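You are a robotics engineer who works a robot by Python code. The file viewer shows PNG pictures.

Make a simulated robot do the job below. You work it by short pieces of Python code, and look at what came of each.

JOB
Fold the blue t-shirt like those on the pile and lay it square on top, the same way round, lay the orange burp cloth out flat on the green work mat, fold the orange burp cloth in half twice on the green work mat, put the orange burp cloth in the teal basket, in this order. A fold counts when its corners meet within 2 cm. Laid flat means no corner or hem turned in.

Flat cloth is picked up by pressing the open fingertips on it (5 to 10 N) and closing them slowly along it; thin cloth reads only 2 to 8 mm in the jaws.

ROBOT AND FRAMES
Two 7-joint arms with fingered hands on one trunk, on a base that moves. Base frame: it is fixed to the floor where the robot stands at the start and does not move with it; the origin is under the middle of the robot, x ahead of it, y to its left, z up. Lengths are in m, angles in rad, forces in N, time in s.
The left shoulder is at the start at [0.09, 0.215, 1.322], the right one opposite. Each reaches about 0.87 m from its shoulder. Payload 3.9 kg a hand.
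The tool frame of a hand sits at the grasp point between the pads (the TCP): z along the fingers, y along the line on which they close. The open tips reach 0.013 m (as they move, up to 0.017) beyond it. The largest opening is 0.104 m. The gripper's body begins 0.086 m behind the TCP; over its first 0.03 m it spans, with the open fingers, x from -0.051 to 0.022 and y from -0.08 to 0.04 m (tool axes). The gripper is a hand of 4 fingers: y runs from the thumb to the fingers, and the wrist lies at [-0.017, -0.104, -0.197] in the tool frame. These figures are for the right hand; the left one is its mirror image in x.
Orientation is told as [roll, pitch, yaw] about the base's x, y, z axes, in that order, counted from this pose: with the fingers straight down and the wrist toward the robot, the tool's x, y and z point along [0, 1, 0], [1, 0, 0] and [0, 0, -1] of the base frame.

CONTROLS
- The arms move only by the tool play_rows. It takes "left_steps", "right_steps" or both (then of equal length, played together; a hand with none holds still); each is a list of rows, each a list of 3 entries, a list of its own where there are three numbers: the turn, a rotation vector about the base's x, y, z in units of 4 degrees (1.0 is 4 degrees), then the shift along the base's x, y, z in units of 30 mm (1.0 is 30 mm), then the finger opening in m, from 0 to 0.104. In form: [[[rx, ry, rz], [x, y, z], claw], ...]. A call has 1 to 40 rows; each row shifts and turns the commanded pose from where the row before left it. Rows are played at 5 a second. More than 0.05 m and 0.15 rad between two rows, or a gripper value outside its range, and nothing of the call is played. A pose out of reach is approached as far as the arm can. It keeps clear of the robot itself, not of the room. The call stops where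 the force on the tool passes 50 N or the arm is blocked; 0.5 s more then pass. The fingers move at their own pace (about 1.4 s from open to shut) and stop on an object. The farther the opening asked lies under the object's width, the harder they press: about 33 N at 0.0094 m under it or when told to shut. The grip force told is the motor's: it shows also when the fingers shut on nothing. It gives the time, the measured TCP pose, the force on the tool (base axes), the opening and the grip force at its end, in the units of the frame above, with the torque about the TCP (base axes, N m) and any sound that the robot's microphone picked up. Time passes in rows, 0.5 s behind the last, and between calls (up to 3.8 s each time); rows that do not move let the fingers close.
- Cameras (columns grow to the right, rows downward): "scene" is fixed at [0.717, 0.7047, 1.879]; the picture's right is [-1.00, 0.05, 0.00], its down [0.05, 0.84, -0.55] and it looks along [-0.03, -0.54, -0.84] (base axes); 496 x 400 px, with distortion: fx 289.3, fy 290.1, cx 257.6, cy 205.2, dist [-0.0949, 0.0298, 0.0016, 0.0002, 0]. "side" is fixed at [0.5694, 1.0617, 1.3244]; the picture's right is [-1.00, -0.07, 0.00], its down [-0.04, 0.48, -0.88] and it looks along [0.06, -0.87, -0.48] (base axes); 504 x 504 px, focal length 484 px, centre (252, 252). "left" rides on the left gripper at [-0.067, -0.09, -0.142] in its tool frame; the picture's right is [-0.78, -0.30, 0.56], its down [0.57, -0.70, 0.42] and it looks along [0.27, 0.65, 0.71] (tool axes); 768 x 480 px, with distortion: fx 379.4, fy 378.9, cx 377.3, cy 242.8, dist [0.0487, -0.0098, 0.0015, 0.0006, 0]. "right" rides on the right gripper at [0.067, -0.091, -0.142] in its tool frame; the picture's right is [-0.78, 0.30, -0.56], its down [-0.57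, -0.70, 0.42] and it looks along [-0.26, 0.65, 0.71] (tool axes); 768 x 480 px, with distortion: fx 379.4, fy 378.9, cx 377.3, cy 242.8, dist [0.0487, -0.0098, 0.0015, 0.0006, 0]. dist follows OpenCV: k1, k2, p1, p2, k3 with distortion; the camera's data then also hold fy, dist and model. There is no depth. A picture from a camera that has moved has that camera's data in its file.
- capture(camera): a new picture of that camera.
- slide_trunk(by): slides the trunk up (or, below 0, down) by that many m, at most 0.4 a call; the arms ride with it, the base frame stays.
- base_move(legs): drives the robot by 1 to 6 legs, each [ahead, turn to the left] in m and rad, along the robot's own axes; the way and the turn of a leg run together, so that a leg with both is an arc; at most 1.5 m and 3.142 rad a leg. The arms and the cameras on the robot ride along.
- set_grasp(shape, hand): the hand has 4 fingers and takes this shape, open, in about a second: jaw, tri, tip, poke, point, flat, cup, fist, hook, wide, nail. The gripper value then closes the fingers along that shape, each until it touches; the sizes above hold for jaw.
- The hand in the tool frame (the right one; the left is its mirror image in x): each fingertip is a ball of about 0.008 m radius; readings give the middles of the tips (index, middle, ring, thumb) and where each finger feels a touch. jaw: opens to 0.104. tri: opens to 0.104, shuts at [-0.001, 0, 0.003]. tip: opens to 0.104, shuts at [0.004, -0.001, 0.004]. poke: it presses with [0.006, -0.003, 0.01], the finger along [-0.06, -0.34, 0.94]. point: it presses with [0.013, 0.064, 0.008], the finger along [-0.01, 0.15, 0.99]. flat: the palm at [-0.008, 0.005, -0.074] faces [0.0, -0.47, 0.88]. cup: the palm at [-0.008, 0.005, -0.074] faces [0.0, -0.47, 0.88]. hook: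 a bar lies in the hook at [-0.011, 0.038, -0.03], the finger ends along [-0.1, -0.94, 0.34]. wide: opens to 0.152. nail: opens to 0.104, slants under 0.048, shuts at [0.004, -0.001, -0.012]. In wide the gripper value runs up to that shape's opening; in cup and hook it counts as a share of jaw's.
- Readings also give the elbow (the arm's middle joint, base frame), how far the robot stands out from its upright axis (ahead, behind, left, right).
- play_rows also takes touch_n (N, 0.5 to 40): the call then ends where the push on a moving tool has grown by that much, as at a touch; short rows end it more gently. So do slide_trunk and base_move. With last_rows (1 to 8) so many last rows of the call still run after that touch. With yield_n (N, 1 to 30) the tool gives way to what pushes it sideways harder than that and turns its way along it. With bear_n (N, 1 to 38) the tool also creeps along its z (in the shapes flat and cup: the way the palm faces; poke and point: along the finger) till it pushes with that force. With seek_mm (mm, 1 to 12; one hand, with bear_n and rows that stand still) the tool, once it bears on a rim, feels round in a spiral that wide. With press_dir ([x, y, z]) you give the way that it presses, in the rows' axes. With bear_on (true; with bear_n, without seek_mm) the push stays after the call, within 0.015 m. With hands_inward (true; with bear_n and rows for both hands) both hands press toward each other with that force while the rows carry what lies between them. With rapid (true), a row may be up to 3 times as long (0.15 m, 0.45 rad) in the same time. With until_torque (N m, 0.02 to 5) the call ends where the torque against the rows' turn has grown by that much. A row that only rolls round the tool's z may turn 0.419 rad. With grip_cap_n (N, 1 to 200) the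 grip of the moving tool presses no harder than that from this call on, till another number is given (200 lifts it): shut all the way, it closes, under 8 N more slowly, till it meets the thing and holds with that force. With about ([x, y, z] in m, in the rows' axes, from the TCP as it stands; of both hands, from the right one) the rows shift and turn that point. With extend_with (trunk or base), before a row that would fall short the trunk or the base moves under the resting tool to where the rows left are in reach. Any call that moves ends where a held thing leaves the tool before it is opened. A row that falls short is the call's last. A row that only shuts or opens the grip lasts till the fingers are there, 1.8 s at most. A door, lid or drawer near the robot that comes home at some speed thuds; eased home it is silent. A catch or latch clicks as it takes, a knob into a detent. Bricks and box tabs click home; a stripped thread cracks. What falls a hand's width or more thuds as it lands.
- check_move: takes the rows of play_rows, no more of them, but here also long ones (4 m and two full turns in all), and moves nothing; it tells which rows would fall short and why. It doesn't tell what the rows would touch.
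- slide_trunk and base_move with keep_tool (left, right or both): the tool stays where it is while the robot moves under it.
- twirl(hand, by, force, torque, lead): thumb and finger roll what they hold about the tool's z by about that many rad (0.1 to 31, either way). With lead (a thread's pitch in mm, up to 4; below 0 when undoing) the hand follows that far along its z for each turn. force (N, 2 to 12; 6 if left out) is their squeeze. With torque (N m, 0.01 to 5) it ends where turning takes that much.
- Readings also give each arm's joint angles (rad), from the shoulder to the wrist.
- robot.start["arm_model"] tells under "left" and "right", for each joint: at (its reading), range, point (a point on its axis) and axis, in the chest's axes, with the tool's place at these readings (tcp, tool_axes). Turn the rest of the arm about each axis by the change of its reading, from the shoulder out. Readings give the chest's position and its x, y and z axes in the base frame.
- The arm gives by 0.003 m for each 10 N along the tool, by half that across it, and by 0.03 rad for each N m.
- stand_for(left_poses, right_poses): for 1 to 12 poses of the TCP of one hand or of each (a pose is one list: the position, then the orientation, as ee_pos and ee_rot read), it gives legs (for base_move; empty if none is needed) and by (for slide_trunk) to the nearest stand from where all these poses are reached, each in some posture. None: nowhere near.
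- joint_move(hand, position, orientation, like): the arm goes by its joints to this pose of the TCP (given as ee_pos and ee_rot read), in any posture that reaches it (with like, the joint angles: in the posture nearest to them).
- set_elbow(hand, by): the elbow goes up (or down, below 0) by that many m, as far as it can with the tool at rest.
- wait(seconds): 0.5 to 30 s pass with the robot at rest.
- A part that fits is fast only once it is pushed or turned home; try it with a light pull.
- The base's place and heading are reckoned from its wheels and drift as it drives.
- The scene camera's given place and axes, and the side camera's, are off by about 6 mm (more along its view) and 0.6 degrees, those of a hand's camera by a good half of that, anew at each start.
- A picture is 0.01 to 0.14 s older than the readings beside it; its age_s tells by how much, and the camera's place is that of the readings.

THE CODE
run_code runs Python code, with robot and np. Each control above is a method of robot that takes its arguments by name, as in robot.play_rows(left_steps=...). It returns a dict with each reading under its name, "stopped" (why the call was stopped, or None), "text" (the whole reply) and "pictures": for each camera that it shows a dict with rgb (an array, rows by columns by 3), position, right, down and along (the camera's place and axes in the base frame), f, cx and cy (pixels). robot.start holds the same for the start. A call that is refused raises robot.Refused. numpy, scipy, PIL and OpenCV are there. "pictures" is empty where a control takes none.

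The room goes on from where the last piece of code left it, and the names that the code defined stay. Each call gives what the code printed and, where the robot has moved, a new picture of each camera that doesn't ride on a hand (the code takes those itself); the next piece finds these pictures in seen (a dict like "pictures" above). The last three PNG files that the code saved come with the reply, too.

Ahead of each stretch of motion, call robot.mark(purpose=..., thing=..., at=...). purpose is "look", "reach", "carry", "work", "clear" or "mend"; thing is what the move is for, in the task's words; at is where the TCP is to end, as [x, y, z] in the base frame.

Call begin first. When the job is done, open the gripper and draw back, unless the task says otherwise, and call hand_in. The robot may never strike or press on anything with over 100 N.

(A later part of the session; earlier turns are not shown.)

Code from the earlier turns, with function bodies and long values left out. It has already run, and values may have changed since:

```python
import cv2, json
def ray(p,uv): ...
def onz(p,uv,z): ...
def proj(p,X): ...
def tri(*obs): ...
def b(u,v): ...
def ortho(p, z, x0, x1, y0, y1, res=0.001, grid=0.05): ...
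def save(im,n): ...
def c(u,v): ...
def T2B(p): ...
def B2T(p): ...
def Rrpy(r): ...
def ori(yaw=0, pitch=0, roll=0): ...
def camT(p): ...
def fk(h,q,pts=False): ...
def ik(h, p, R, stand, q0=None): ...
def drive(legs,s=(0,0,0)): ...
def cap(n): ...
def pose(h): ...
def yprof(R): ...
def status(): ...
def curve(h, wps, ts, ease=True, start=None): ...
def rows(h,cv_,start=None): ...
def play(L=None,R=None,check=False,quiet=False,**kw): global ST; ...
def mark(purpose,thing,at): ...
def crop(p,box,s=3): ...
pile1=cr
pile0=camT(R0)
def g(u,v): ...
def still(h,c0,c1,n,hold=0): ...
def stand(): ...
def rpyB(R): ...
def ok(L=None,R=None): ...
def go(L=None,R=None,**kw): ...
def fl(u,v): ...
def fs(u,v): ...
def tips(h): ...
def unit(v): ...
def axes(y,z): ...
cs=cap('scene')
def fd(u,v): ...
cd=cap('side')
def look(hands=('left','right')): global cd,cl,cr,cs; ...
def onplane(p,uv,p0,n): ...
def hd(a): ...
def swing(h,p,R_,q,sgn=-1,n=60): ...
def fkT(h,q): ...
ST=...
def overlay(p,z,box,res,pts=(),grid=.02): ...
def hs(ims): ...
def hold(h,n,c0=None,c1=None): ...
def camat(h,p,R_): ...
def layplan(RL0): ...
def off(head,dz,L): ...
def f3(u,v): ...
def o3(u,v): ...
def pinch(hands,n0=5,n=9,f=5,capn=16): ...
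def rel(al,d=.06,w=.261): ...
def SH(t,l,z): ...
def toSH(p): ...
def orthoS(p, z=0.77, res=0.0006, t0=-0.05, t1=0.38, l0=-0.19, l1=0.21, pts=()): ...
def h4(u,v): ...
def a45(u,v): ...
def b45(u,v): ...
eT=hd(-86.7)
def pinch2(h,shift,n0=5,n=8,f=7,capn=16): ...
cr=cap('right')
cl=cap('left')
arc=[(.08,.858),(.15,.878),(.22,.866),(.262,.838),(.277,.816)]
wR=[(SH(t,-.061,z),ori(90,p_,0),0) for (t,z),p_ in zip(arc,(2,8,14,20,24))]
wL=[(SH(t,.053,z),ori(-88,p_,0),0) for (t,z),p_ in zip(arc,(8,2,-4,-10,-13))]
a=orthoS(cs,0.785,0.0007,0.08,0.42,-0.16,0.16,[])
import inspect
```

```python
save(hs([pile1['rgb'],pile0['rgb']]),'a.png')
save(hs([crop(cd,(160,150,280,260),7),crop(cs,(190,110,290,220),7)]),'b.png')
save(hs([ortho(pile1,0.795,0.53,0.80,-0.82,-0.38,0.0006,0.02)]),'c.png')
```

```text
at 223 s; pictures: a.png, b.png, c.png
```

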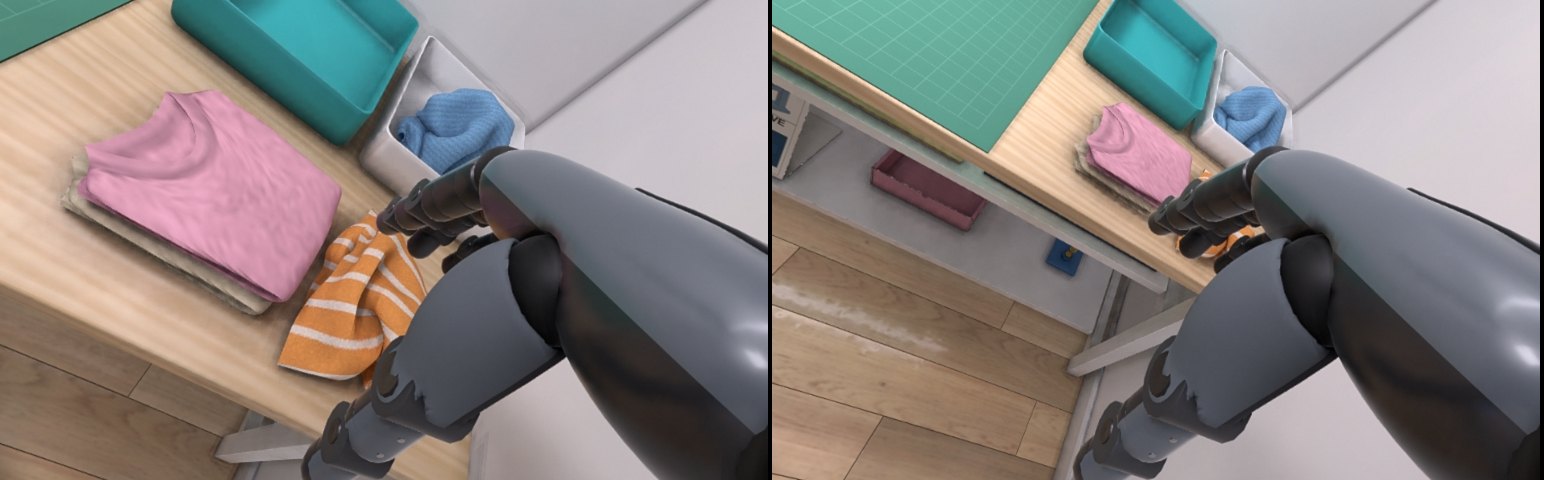

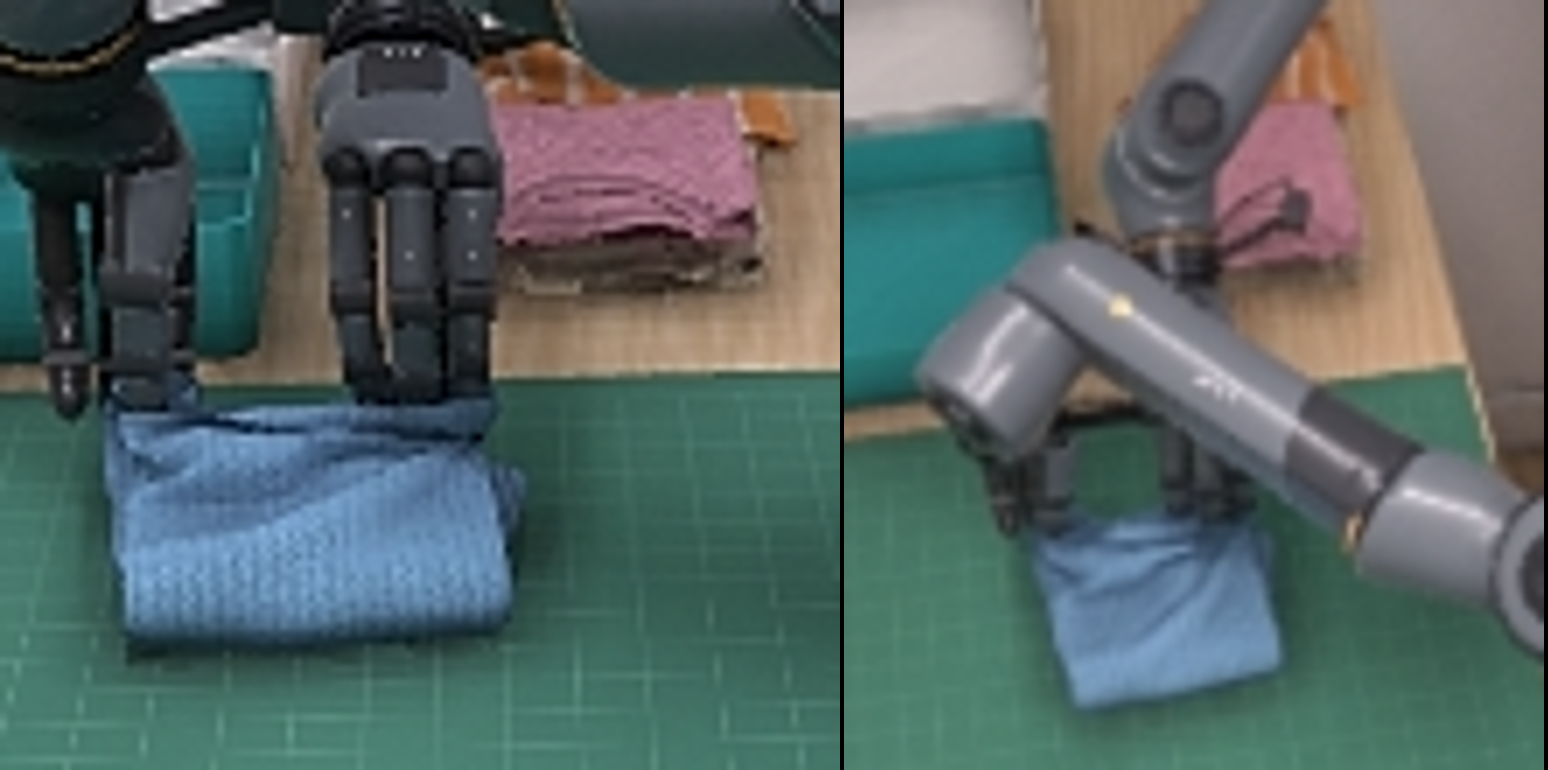

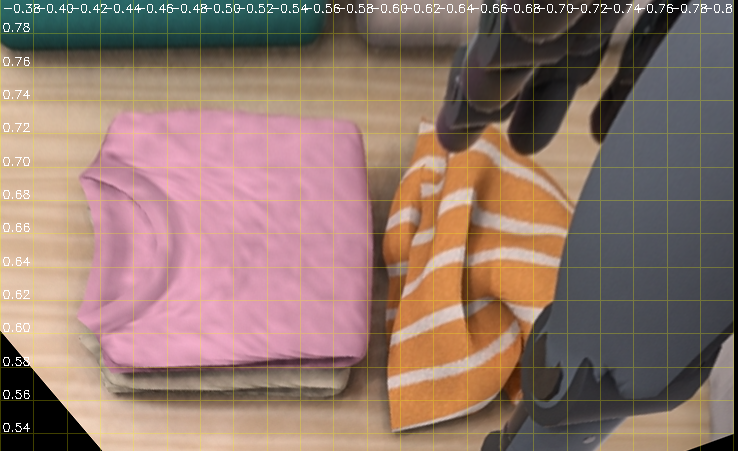

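```python
save(crop(cl,(300,130,768,420),3.2),'a.png')
save(crop(cr,(240,190,680,480),3.2),'b.png')
pts=list(tips('left'))+list(tips('right'))
save(hs([orthoS(cl,0.775,0.0004,0.15,0.36,-0.12,0.12,pts),orthoS(cr,0.775,0.0004,0.15,0.36,-0.12,0.12,pts)]),'c.png')
print([toSH(p).round(3) for p in pts])
print(ST['text'])
```

```text
[array([0.285, 0.044, 0.81 ]), array([0.285, 0.062, 0.812]), array([0.282, 0.082, 0.817]), array([0.273, 0.052, 0.817]), array([ 0.266, -0.07 ,  0.817]), array([ 0.265, -0.051,  0.816]), array([ 0.275, -0.032,  0.817]), array([ 0.281, -0.063,  0.814])]
clock: 217.5
left_ee_pos: [0.8464, -0.1046, 0.8168]
left_ee_rot: [0.002, 0.229, -1.424]
left_force: [0.3, -0.5, 0.2]
left_torque: [0.02, -0.01, 0.03]
left_grip_width: 0.0044
left_gripper_force: 15.8
left_shape: jaw
left_fingertips: [[-0.0073, 0.0097, 0.0044], [0.0099, 0.009, 0.003], [0.0303, 0.0045, -0.0009], [0.0001, -0.0037, 0.0002]]
left_joint angles: [0.908, 0.227, -0.777, 1.115, 1.068, -1.314, -0.754]
left_elbow: [0.5375, 0.1131, 1.0498]
right_ee_pos: [0.7337, -0.1227, 0.8162]
right_ee_rot: [0.004, -0.417, 1.684]
right_force: [-0.3, 0.1, 0.4]
right_torque: [0.02, -0.04, -0.01]
right_grip_width: 0.0028
right_gripper_force: 16.0
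right_shape: jaw
right_fingertips: [[0.008, 0.0097, 0.0039], [-0.0113, 0.0109, 0.0046], [-0.0301, 0.0035, 0.0001], [-0.0001, -0.0051, 0.0004]]
right_joint angles: [0.857, 0.925, -1.197, 1.656, 2.285, -0.679, -1.37]
right_elbow: [0.5555, -0.524, 1.1077]
left joints allow a turn about the tool's z of: [0.349, -1.396]
right joints allow a turn about the tool's z of: [1.047, -1.396]
trunk travel left (down, up): [-0.66, 0.28]
robot x, y, heading: [0.2364, -0.1434, 0.087]
stands out: [0.673, 0.241, 0.308, 0.476]
chest position: [0.2362, -0.1423, 1.2078]
chest axes: [[0.9961, 0.0881, -0.0002], [-0.0881, 0.9961, -0.0002], [0.0002, 0.0002, 1.0]]
at 223 s; pictures: a.png, b.png, c.png
```

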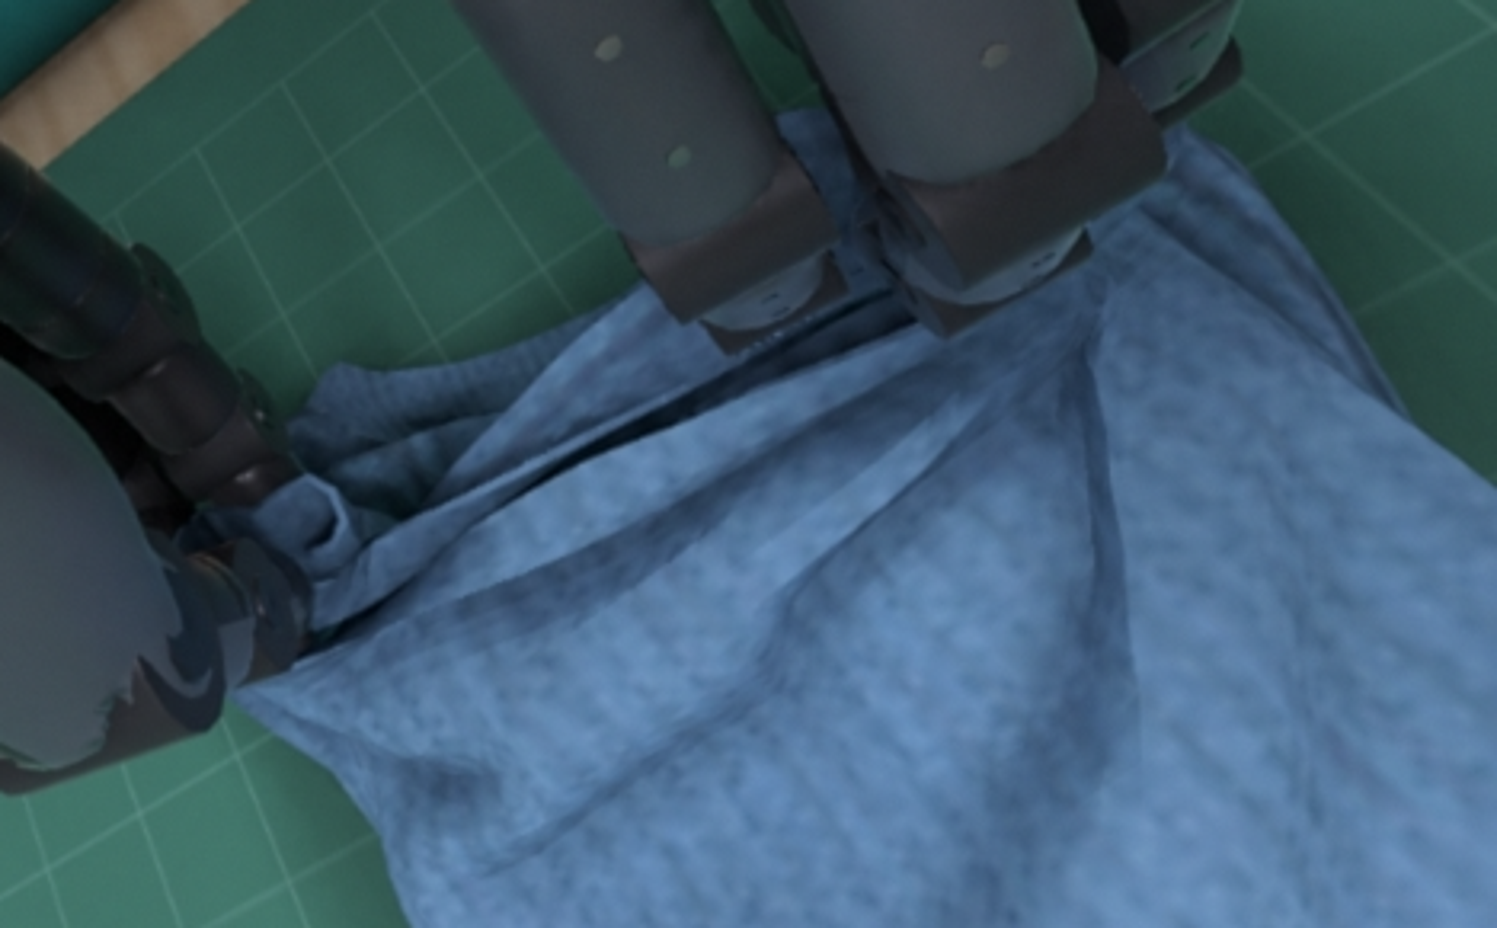

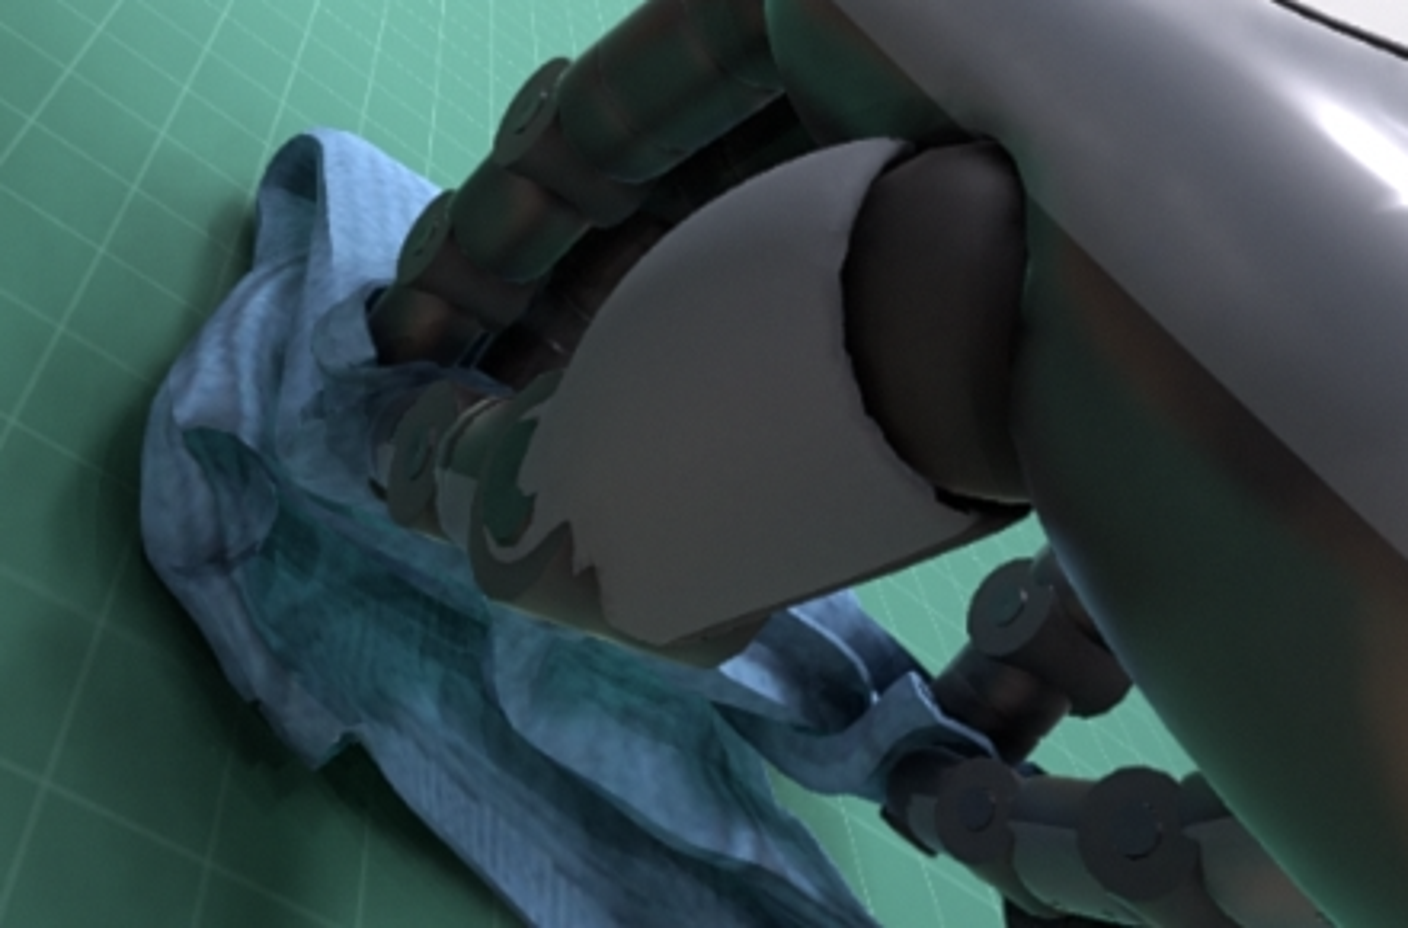

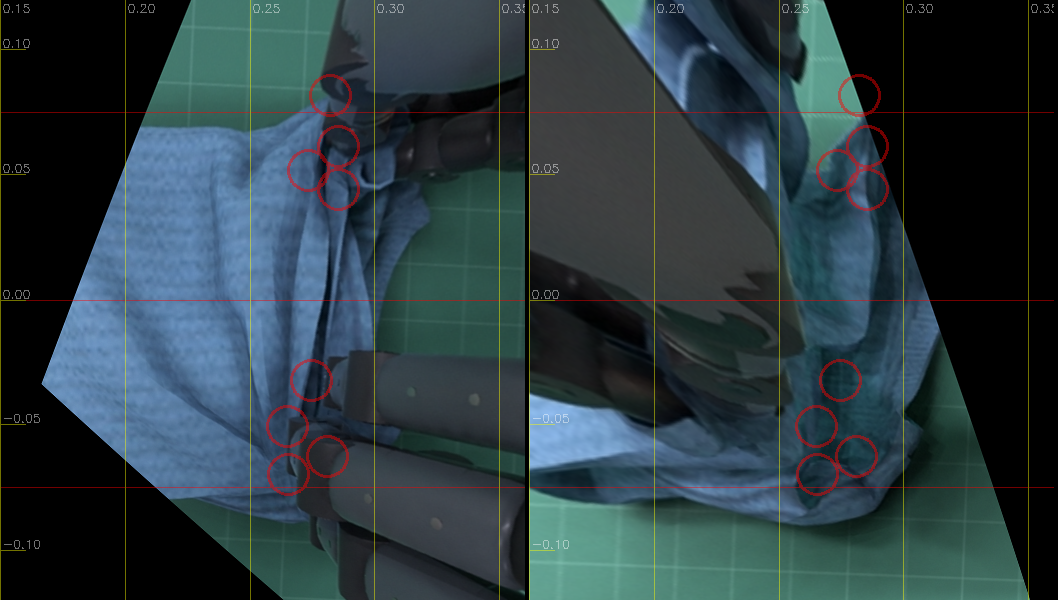

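```python
X,e=tri((cr,(340,430)),(cl,(543.7,165)));print(X,toSH(X),e)
X,e=tri((cr,(240+182/3.2,190+430/3.2)),(cl,(300+1180/3.2,130+122/3.2)));print(X,toSH(X),e)
for nm,c,uv in (('far neck tip',cl,(300+338/3.2,130+363/3.2)),('notch',cl,(300+285/3.2,130+428/3.2)),('B?',cl,(300+178/3.2,130+535/3.2)),('near low',cr,(240+250/3.2,190+700/3.2)),('near bulge',cr,(240+145/3.2,190+550/3.2))):
    print(nm,[toSH(onz(c,uv,z)).round(3) if np.ndim(onz(c,uv,z))==1 else toSH(onz(c,uv,z)[0]).round(3) for z in (0.766,0.78,0.795)])
```

```text
[ 0.7284 -0.2329  0.7775] [ 0.3088 -0.0521  0.7775] [array([0. , 0.1]), array([ 0., -0.])]
[ 0.6925 -0.1971  0.7827] [ 0.271  -0.0859  0.7827] [array([0.8, 1.3]), array([ 2.2, -0.6])]
far neck tip [array([0.326, 0.034, 0.766]), array([0.319, 0.031, 0.78 ]), array([0.311, 0.027, 0.795])]
notch [array([0.321, 0.05 , 0.766]), array([0.314, 0.046, 0.78 ]), array([0.307, 0.041, 0.795])]
B? [array([0.316, 0.081, 0.766]), array([0.31 , 0.074, 0.78 ]), array([0.303, 0.068, 0.795])]
near low [array([ 0.295, -0.058,  0.766]), array([ 0.306, -0.066,  0.78 ]), array([ 0.319, -0.074,  0.795])]
near bulge [array([ 0.279, -0.08 ,  0.766]), array([ 0.292, -0.086,  0.78 ]), array([ 0.306, -0.092,  0.795])]
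at 223 s; pictures: none, as the robot has not moved
```

```python
pL=SH(0.307,0.050,0.803);pR=SH(0.303,-0.060,0.805)
mark('work','blue t-shirt',pR)
L=curve('left',[(SH(0.288,0.053,0.806),ori(-87,-12),0),(pL,ori(-87,-4),0.05)],[3,8])
R=curve('right',[(SH(0.288,-0.061,0.806),ori(91,22),0),(pR,ori(92,13),0.05)],[3,8])
print(SH(0.288,0.053,0.806),pL,pR)
go(L,R)
look()
save(hs([cl['rgb'],cr['rgb']]),'a.png')
pts=list(tips('left'))+list(tips('right'))
save(hs([orthoS(cl,0.785,0.0004,0.15,0.36,-0.12,0.12,pts),orthoS(cr,0.785,0.0004,0.15,0.36,-0.12,0.12,pts),orthoS(cs,0.785,0.0004,0.13,0.36,-0.12,0.12,pts)]),'c.png')
print([toSH(p).round(3) for p in pts])
```

```text
[ 0.8321 -0.206   0.806 ] [ 0.8302 -0.2252  0.803 ] [ 0.7202 -0.2275  0.805 ]
t 225.8 stopped None
left [ 0.8316 -0.2262  0.8022] ypr [-87.   -4.   -0.3] F [ 0.7  0.1 -0.1] w 0.0465 gf 0.0 elb [0.54 0.04 1.04] q [0.876, 0.182, -0.724, 1.054, 1.131, -1.203, -0.834]
right [ 0.7201 -0.2287  0.8055] ypr [91.7 13.1  0.1] F [ 0.3 -0.2  0.9] w 0.0457 gf 0.1 elb [ 0.51 -0.58  1.14] q [0.998, 0.963, -1.358, 1.695, 2.143, -0.66, -1.203]
[array([0.339, 0.041, 0.796]), array([0.34 , 0.062, 0.796]), array([0.341, 0.083, 0.799]), array([0.274, 0.052, 0.801]), array([ 0.272, -0.07 ,  0.809]), array([ 0.273, -0.049,  0.809]), array([ 0.274, -0.028,  0.813]), array([ 0.336, -0.062,  0.795])]
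at 226 s; pictures: scene, side, a.png, c.png
```

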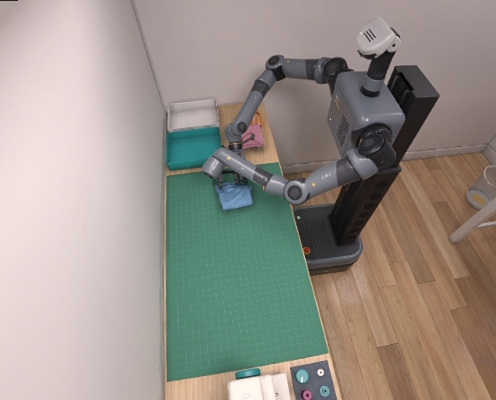

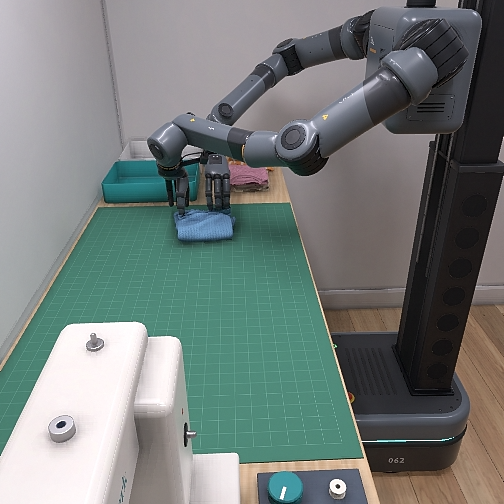

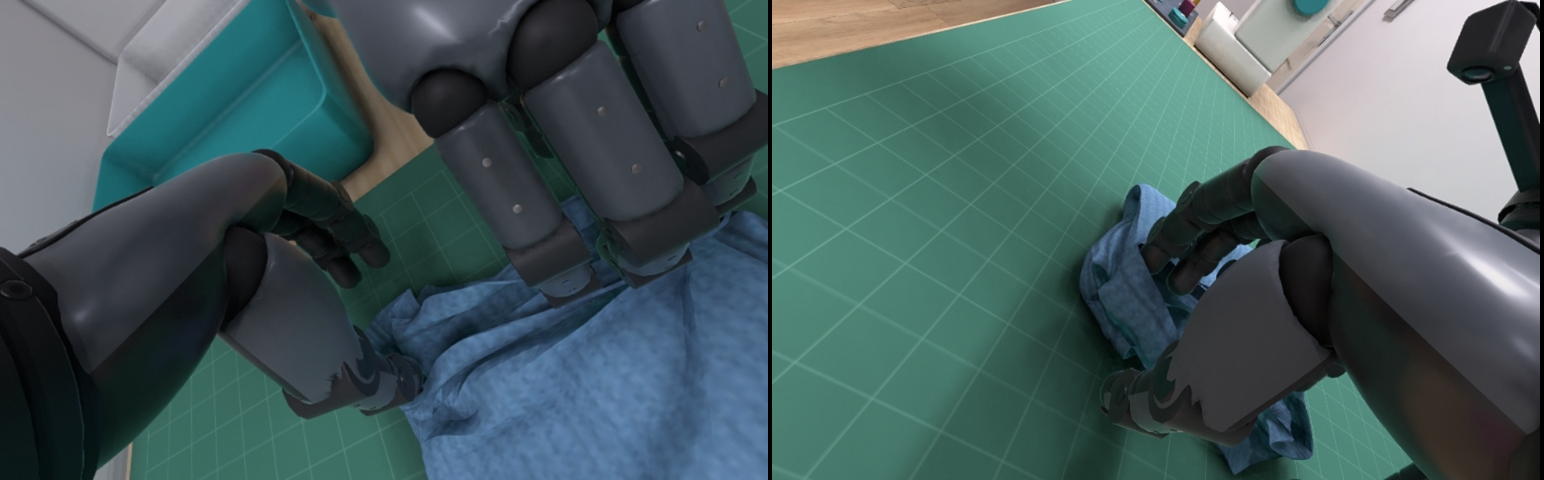

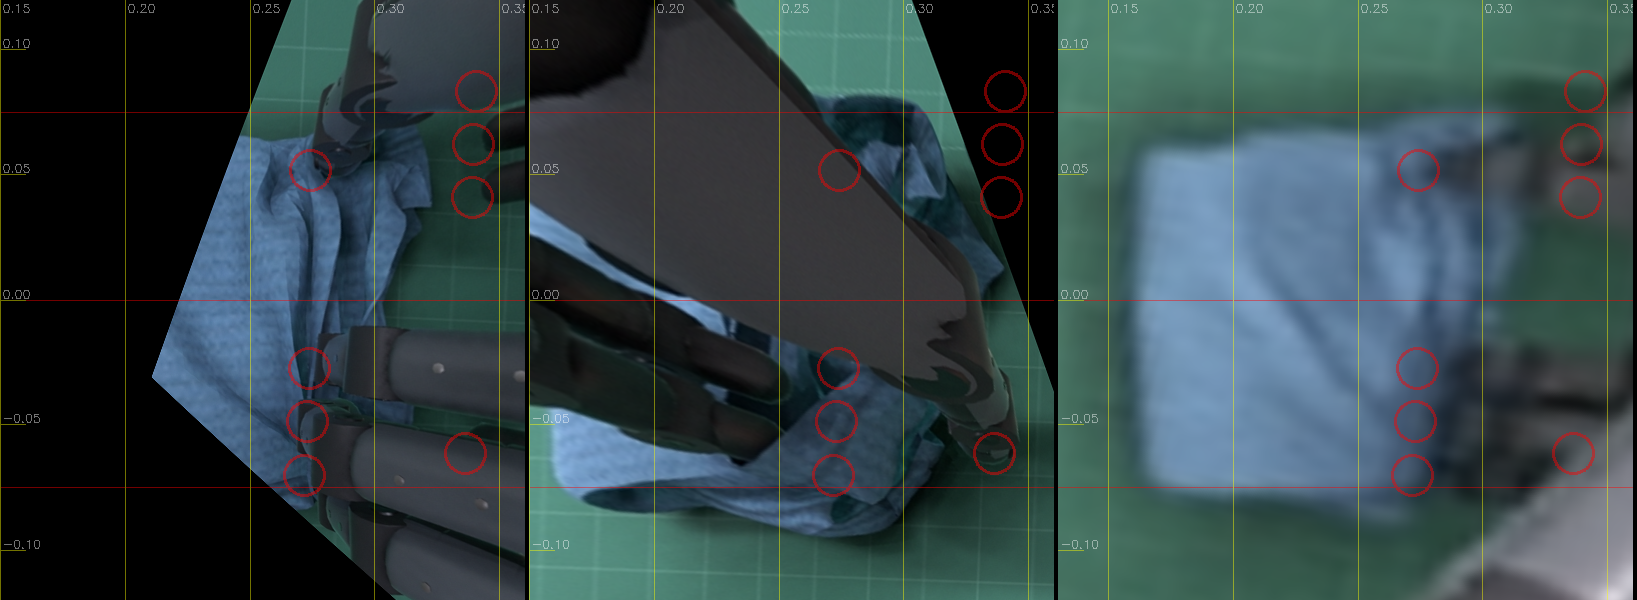

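```python
save(crop(cl,(300,170,768,480),3.2),'a.png')
save(crop(cr,(260,160,620,480),3.0),'b.png')
save(hs([crop(cd,(160,180,250,250),9),crop(cs,(205,160,265,220),10.5)]),'c.png')
```

```text
at 226 s; pictures: a.png, b.png, c.png
```

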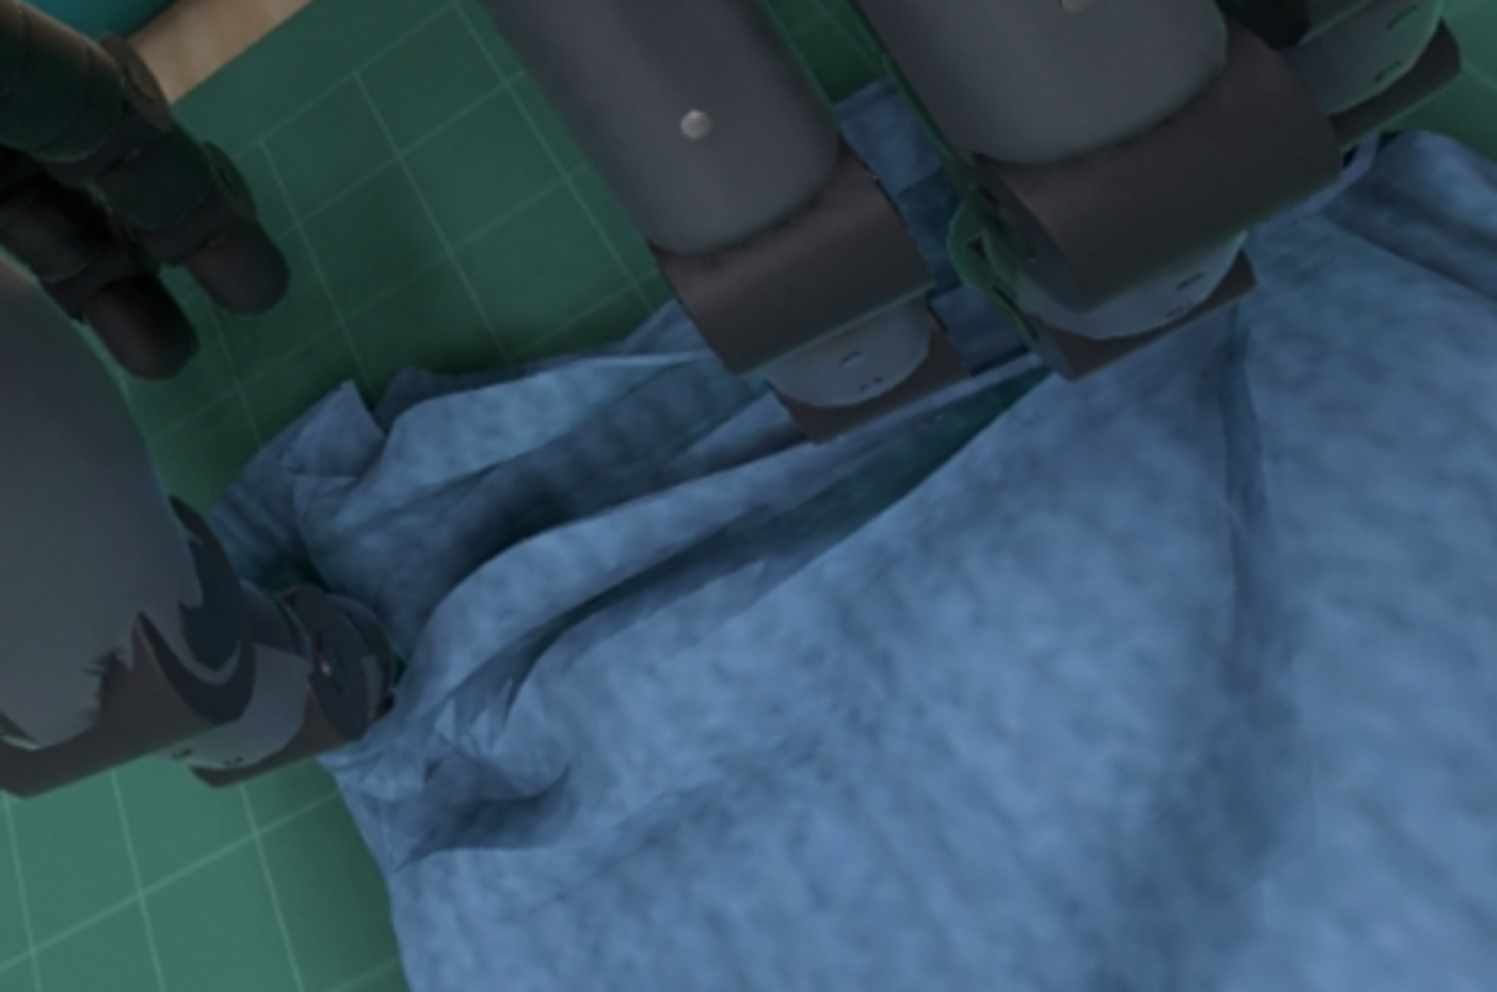

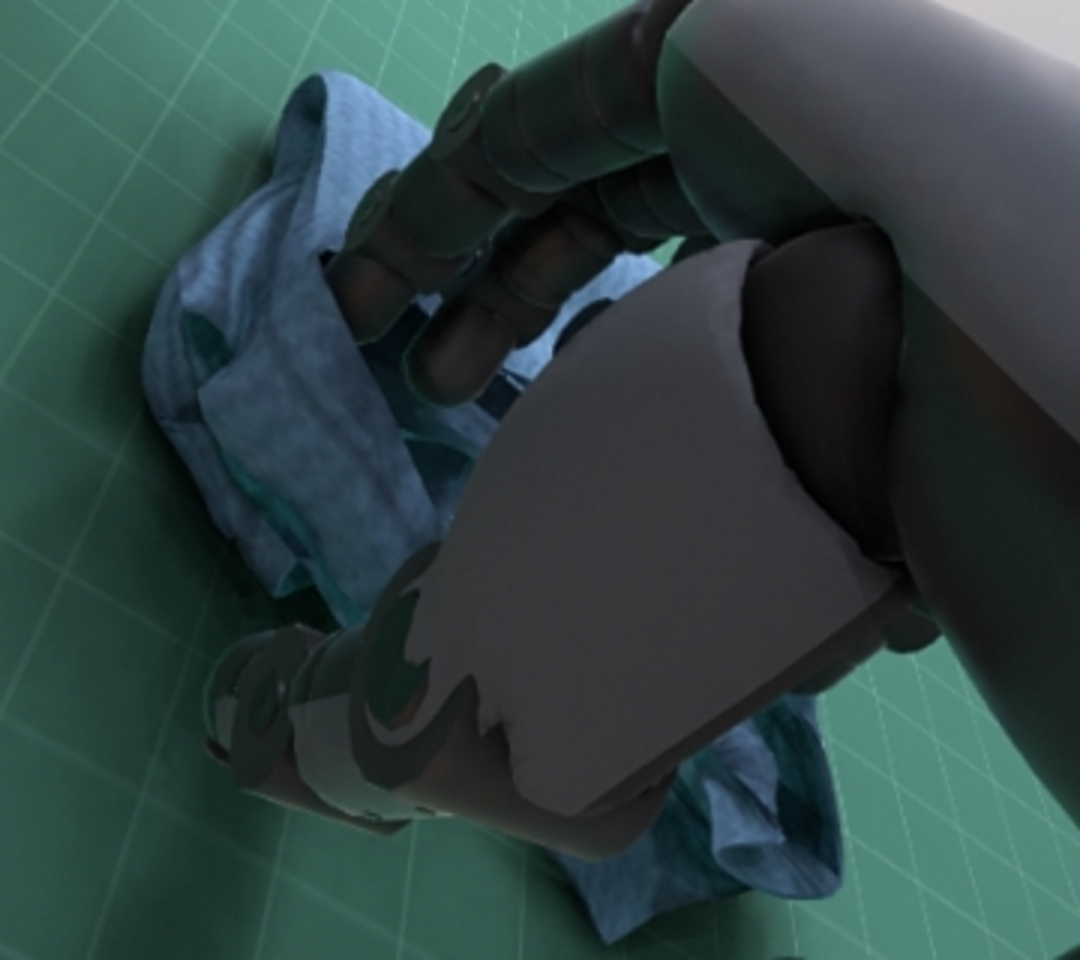

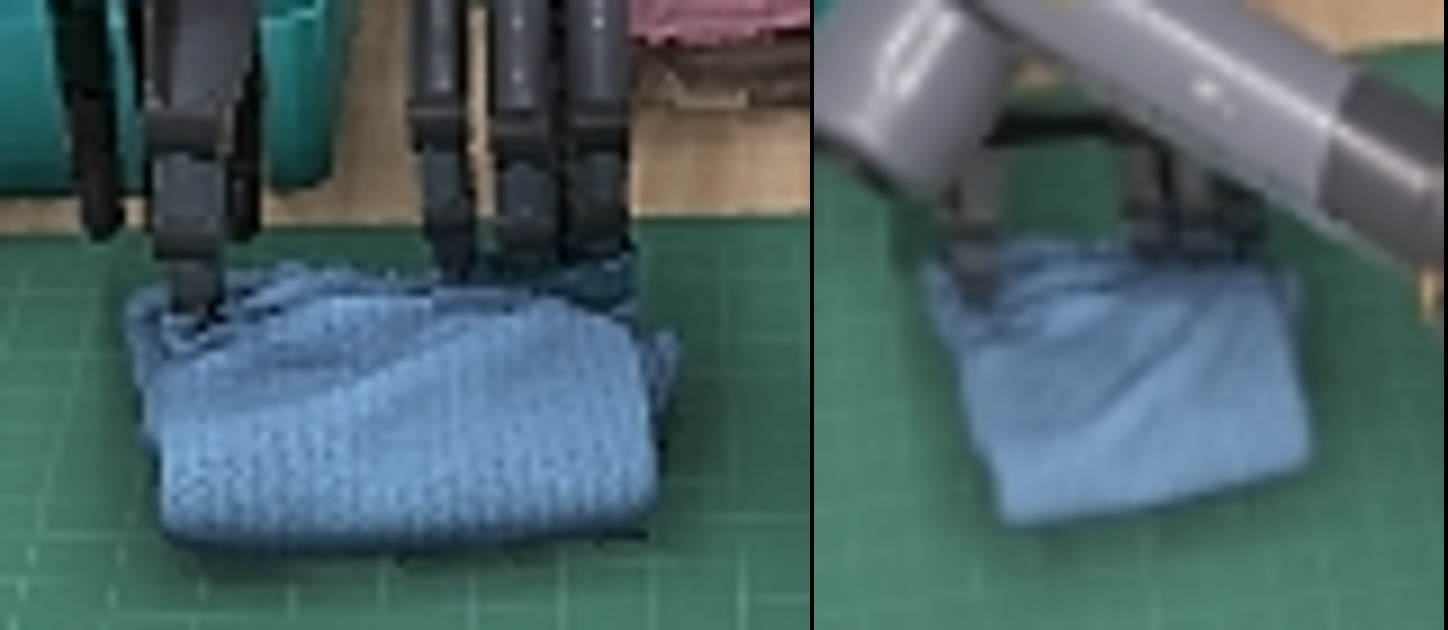

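```python
pL=SH(0.304,0.049,0.783);pR=SH(0.297,-0.059,0.786)
mark('reach','blue t-shirt',pR)
L=curve('left',[(pL,ori(-87,-3),0.046)],[4]);R=curve('right',[(pR,ori(92,13),0.046)],[4])
go(L,R)
play(hold('left',5),hold('right',5),bear_n=7,grip_cap_n=18)
look()
pts=list(tips('left'))+list(tips('right'));print([toSH(p).round(3) for p in pts])
print([ (k,v) for k,v in ST.items() if 'touch' in k or 'mean' in k])
save(crop(cl,(300,170,768,480),2.4),'a.png')
save(crop(cr,(260,160,620,480),2.4),'b.png')
```

```text
t 227.3 stopped None
left [ 0.8293 -0.2232  0.7843] ypr [-87.   -3.   -0.1] F [ 0.2 -0.3  0.8] w 0.0458 gf 0.1 elb [0.54 0.05 1.04] q [0.848, 0.18, -0.723, 1.037, 1.134, -1.166, -0.876]
right [ 0.722  -0.2213  0.7858] ypr [92.  12.8 -0.1] F [-0.1  0.7  0.2] w 0.046 gf 0.0 elb [ 0.51 -0.57  1.13] q [0.976, 0.908, -1.36, 1.639, 2.122, -0.654, -1.222]
t 228.9 stopped None
left [ 0.828  -0.2214  0.7771] ypr [-87.1  -3.2   0.1] F [ 0.6 -0.7  5.4] w 0.0467 gf 0.0 elb [0.54 0.04 1.04] q [0.848, 0.171, -0.728, 1.012, 1.134, -1.152, -0.89]
right [ 0.7223 -0.2212  0.7818] ypr [92.1 12.6 -0.4] F [-0.2 -1.9  6.2] w 0.0462 gf 0.1 elb [ 0.52 -0.57  1.12] q [0.972, 0.894, -1.361, 1.625, 2.114, -0.654, -1.223]
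['right_touch: [-, -, -, [0.0039, -0.0363, 0.013]]']
[array([0.333, 0.038, 0.771]), array([0.334, 0.058, 0.771]), array([0.334, 0.08 , 0.776]), array([0.272, 0.048, 0.777]), array([ 0.266, -0.067,  0.785]), array([ 0.265, -0.046,  0.785]), array([ 0.267, -0.024,  0.789]), array([ 0.328, -0.058,  0.772])]
[('left_mean force', [0.16, -0.74, 2.68]), ('right_mean force', [0.28, -0.96, 4.61]), ('right_touch', [None, None, None, [0.0039, -0.0363, 0.013]])]
at 230 s; pictures: scene, side, a.png, b.png
```

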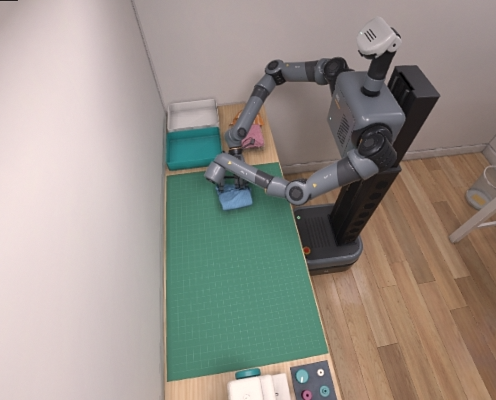

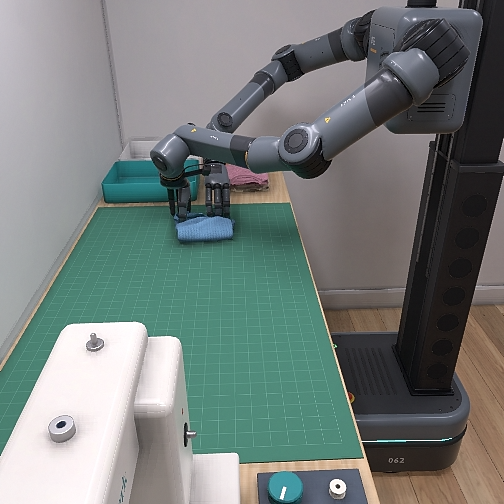

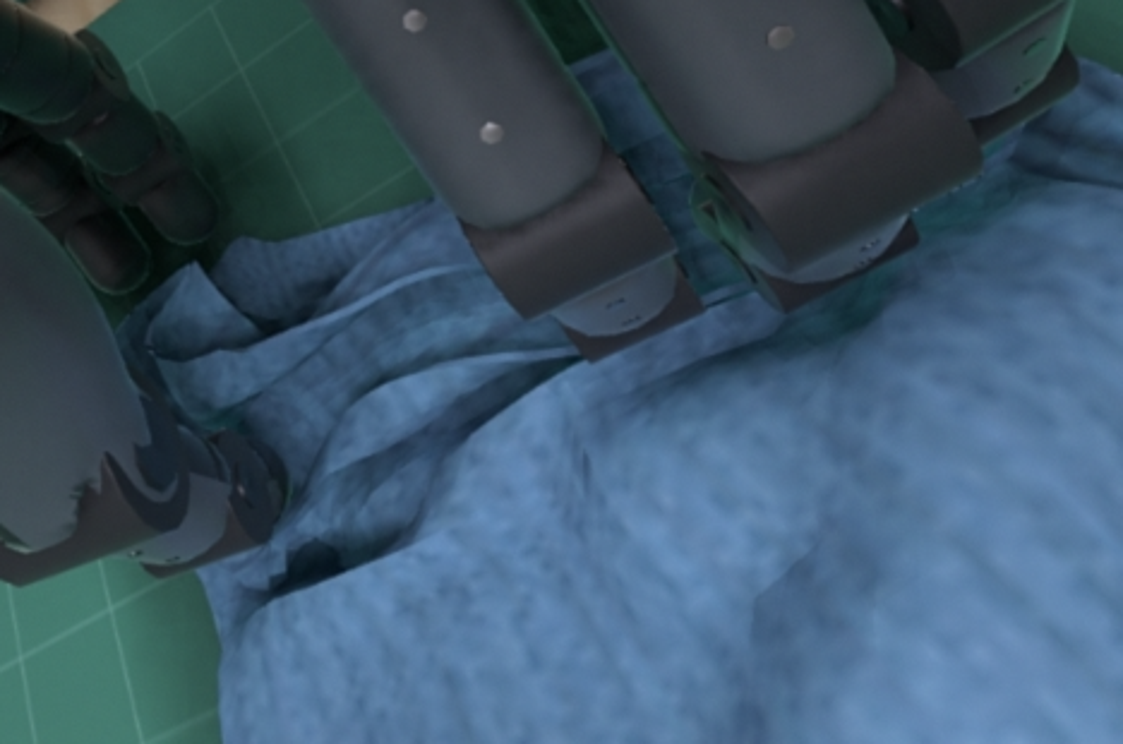

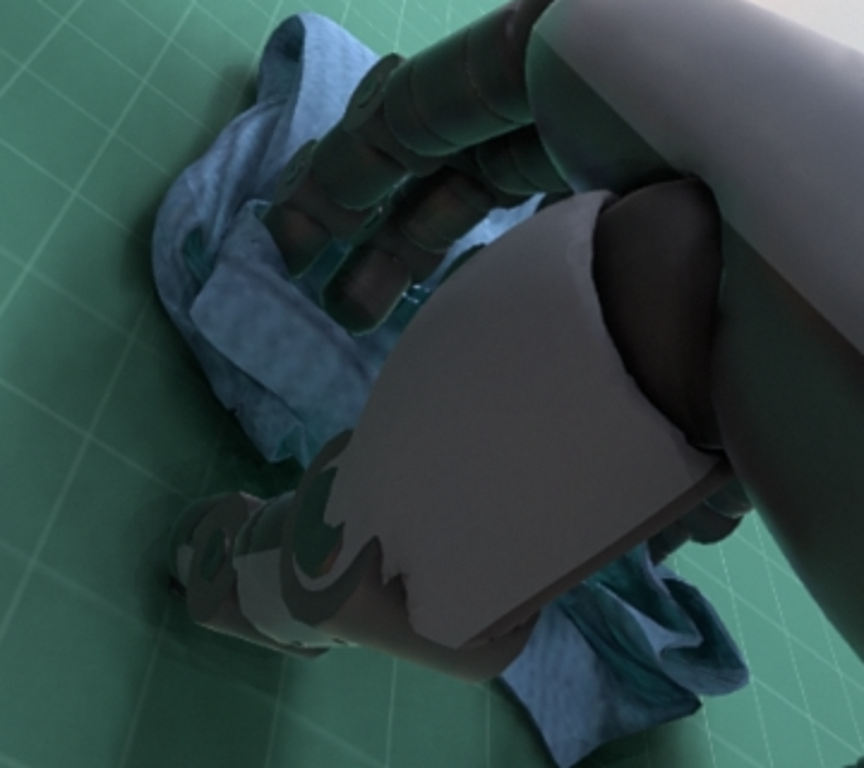

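```python
pL,RL=pose('left');pR,RR=pose('right')
mark('reach','blue t-shirt',pR-0.013*eT)
R7=ori(92,7);n=8
R=curve('right',[(pR+[0,0,-0.003],R7,0.046)],[2])
L=hold('left',2)
for k in range(1,n+1):
    f=k/n
    R.append((pR+[0,0,-0.003-0.002*f]-0.013*f*eT,R7,0.046*(1-f)))
    L.append((pL+[0,0,-0.001*f]-0.012*f*eT,ori(-87,-3+2*f),0.046*(1-f)))
R+=[R[-1]]*2;L+=[L[-1]]*2
play(L,R,bear_n=7,grip_cap_n=20)
look()
pts=list(tips('left'))+list(tips('right'));print([toSH(p).round(3) for p in pts])
print([ (k,v) for k,v in ST.items() if 'touch' in k or 'mean' in k or 'fingertips' in k])
save(crop(cl,(300,170,768,480),2.4),'a.png')
save(crop(cr,(260,160,620,480),2.4),'b.png')
```

```text
t 232.4 stopped None
left [ 0.8275 -0.2107  0.7777] ypr [-87.   -0.9   0.5] F [ 0.6 -1.3  6.7] w 0.0025 gf 10.9 elb [0.53 0.06 1.03] q [0.812, 0.206, -0.7, 1.061, 1.157, -1.15, -0.922]
right [ 0.7191 -0.2055  0.7806] ypr [92.1  7.3 -0.1] F [-1.4  0.4  7.9] w 0.0 gf 19.8 elb [ 0.53 -0.55  1.14] q [1.066, 0.859, -1.47, 1.66, 1.981, -0.606, -1.033]
[array([0.297, 0.041, 0.774]), array([0.293, 0.059, 0.773]), array([0.292, 0.077, 0.778]), array([0.271, 0.048, 0.775]), array([ 0.275, -0.066,  0.776]), array([ 0.275, -0.048,  0.777]), array([ 0.28, -0.03,  0.78]), array([ 0.291, -0.059,  0.775])]
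[('left_mean force', [0.16, -1.88, 6.86]), ('left_fingertips', [[-0.0075, 0.0043, 0.004], [0.0109, 0.0005, 0.0045], [0.029, -0.0005, 0.0], [-0.0001, -0.021, 0.0027]]), ('right_mean force', [-1.19, 0.49, 8.71]), ('right_fingertips', [[0.0068, 0.0054, 0.005], [-0.0112, 0.0058, 0.0041], [-0.0295, 0.0011, 0.0011], [-0.0007, -0.0102, 0.004]])]
at 233 s; pictures: scene, side, a.png, b.png
```

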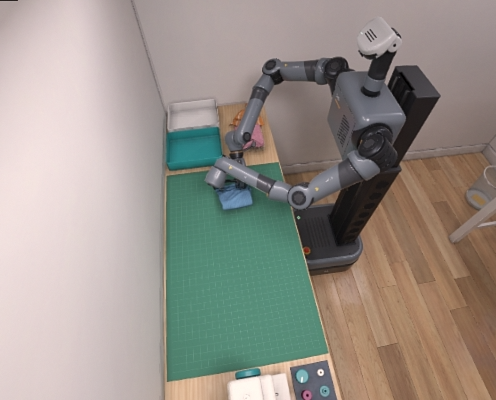

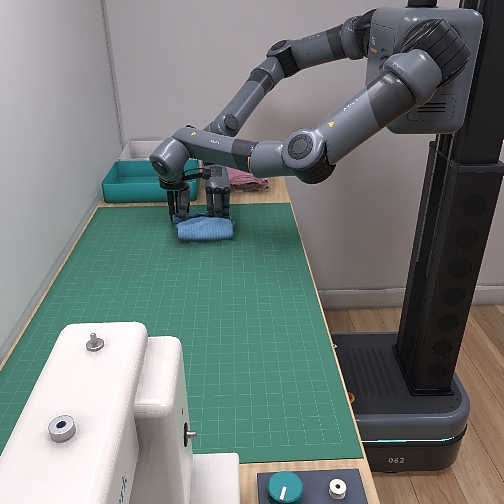

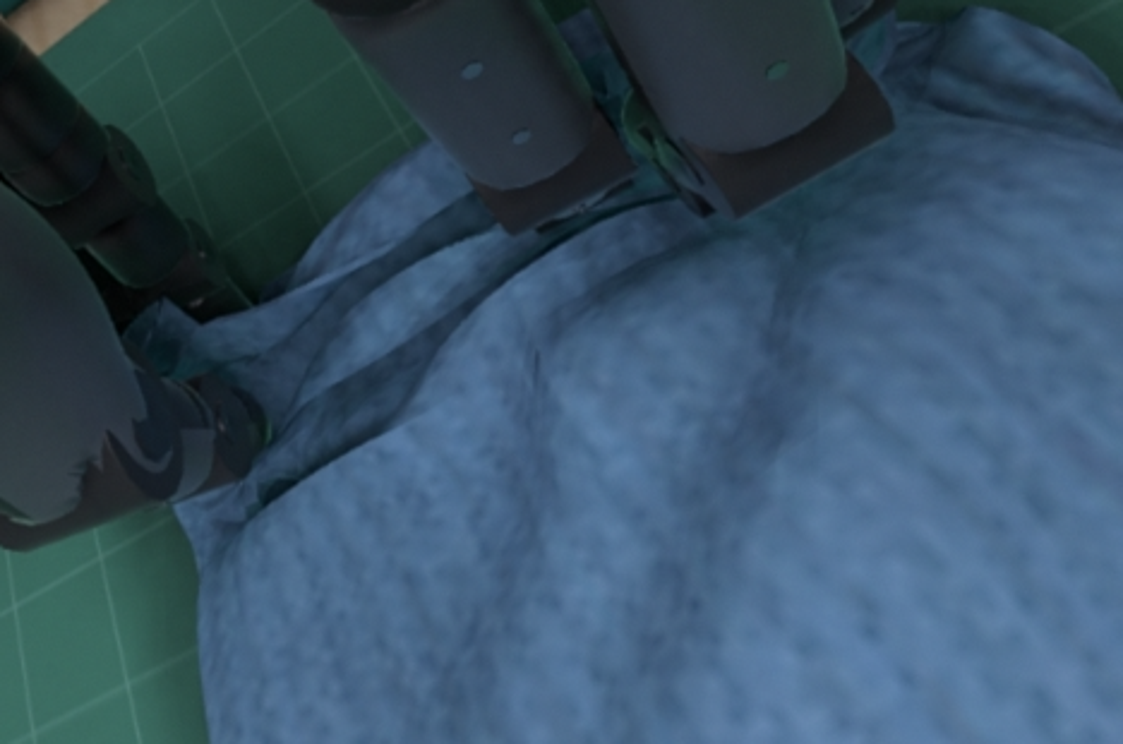

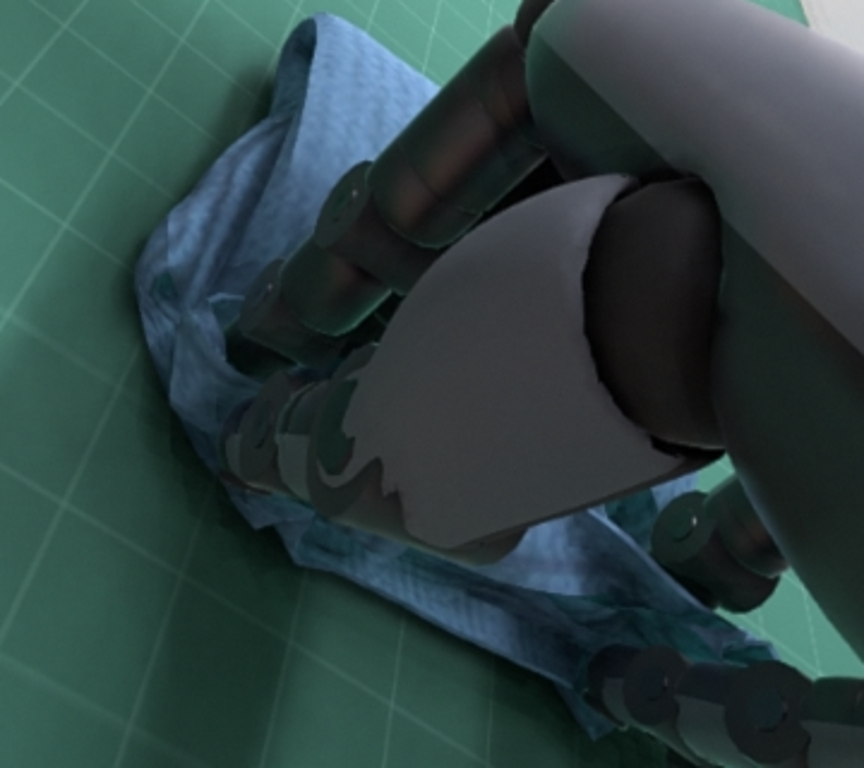

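```python
pL,RL=pose('left');pR,RR=pose('right')
print(toSH(onz(cr,(366,380),0.768)),toSH(onz(cr,(510,467),0.766)))
mark('carry','blue t-shirt',pR+[0,0,0.03])
L=curve('left',[(pL+[0,0,0.03]-0.002*eT,RL,0)],[5]);R=curve('right',[(pR+[0,0,0.028]+0.002*eT,RR,0)],[5])
go(L,R)
look()
print([ (k,v) for k,v in ST.items() if 'touch' in k or 'mean' in k or 'fingertips' in k])
save(crop(cl,(300,170,768,480),2.4),'a.png')
save(crop(cr,(260,160,620,480),2.4),'b.png')
save(hs([crop(cd,(160,180,250,250),9),crop(cs,(205,160,265,220),10.5)]),'c.png')
```

```text
Traceback (most recent call last):
  File "code91", line 2, in <module>
    print(toSH(onz(cr,(366,380),0.768)),toSH(onz(cr,(510,467),0.766)))
          ~~~~^^^^^^^^^^^^^^^^^^^^^^^^^
  File "code62", line 4, in toSH
    def toSH(p): d=np.array(p)-HM;return np.array([d@eT,d@eL,p[2]]).round(4)
                                                             ~^^^
IndexError: index 2 is out of bounds for axis 0 with size 1
at 233 s; pictures: none, as the robot has not moved
```

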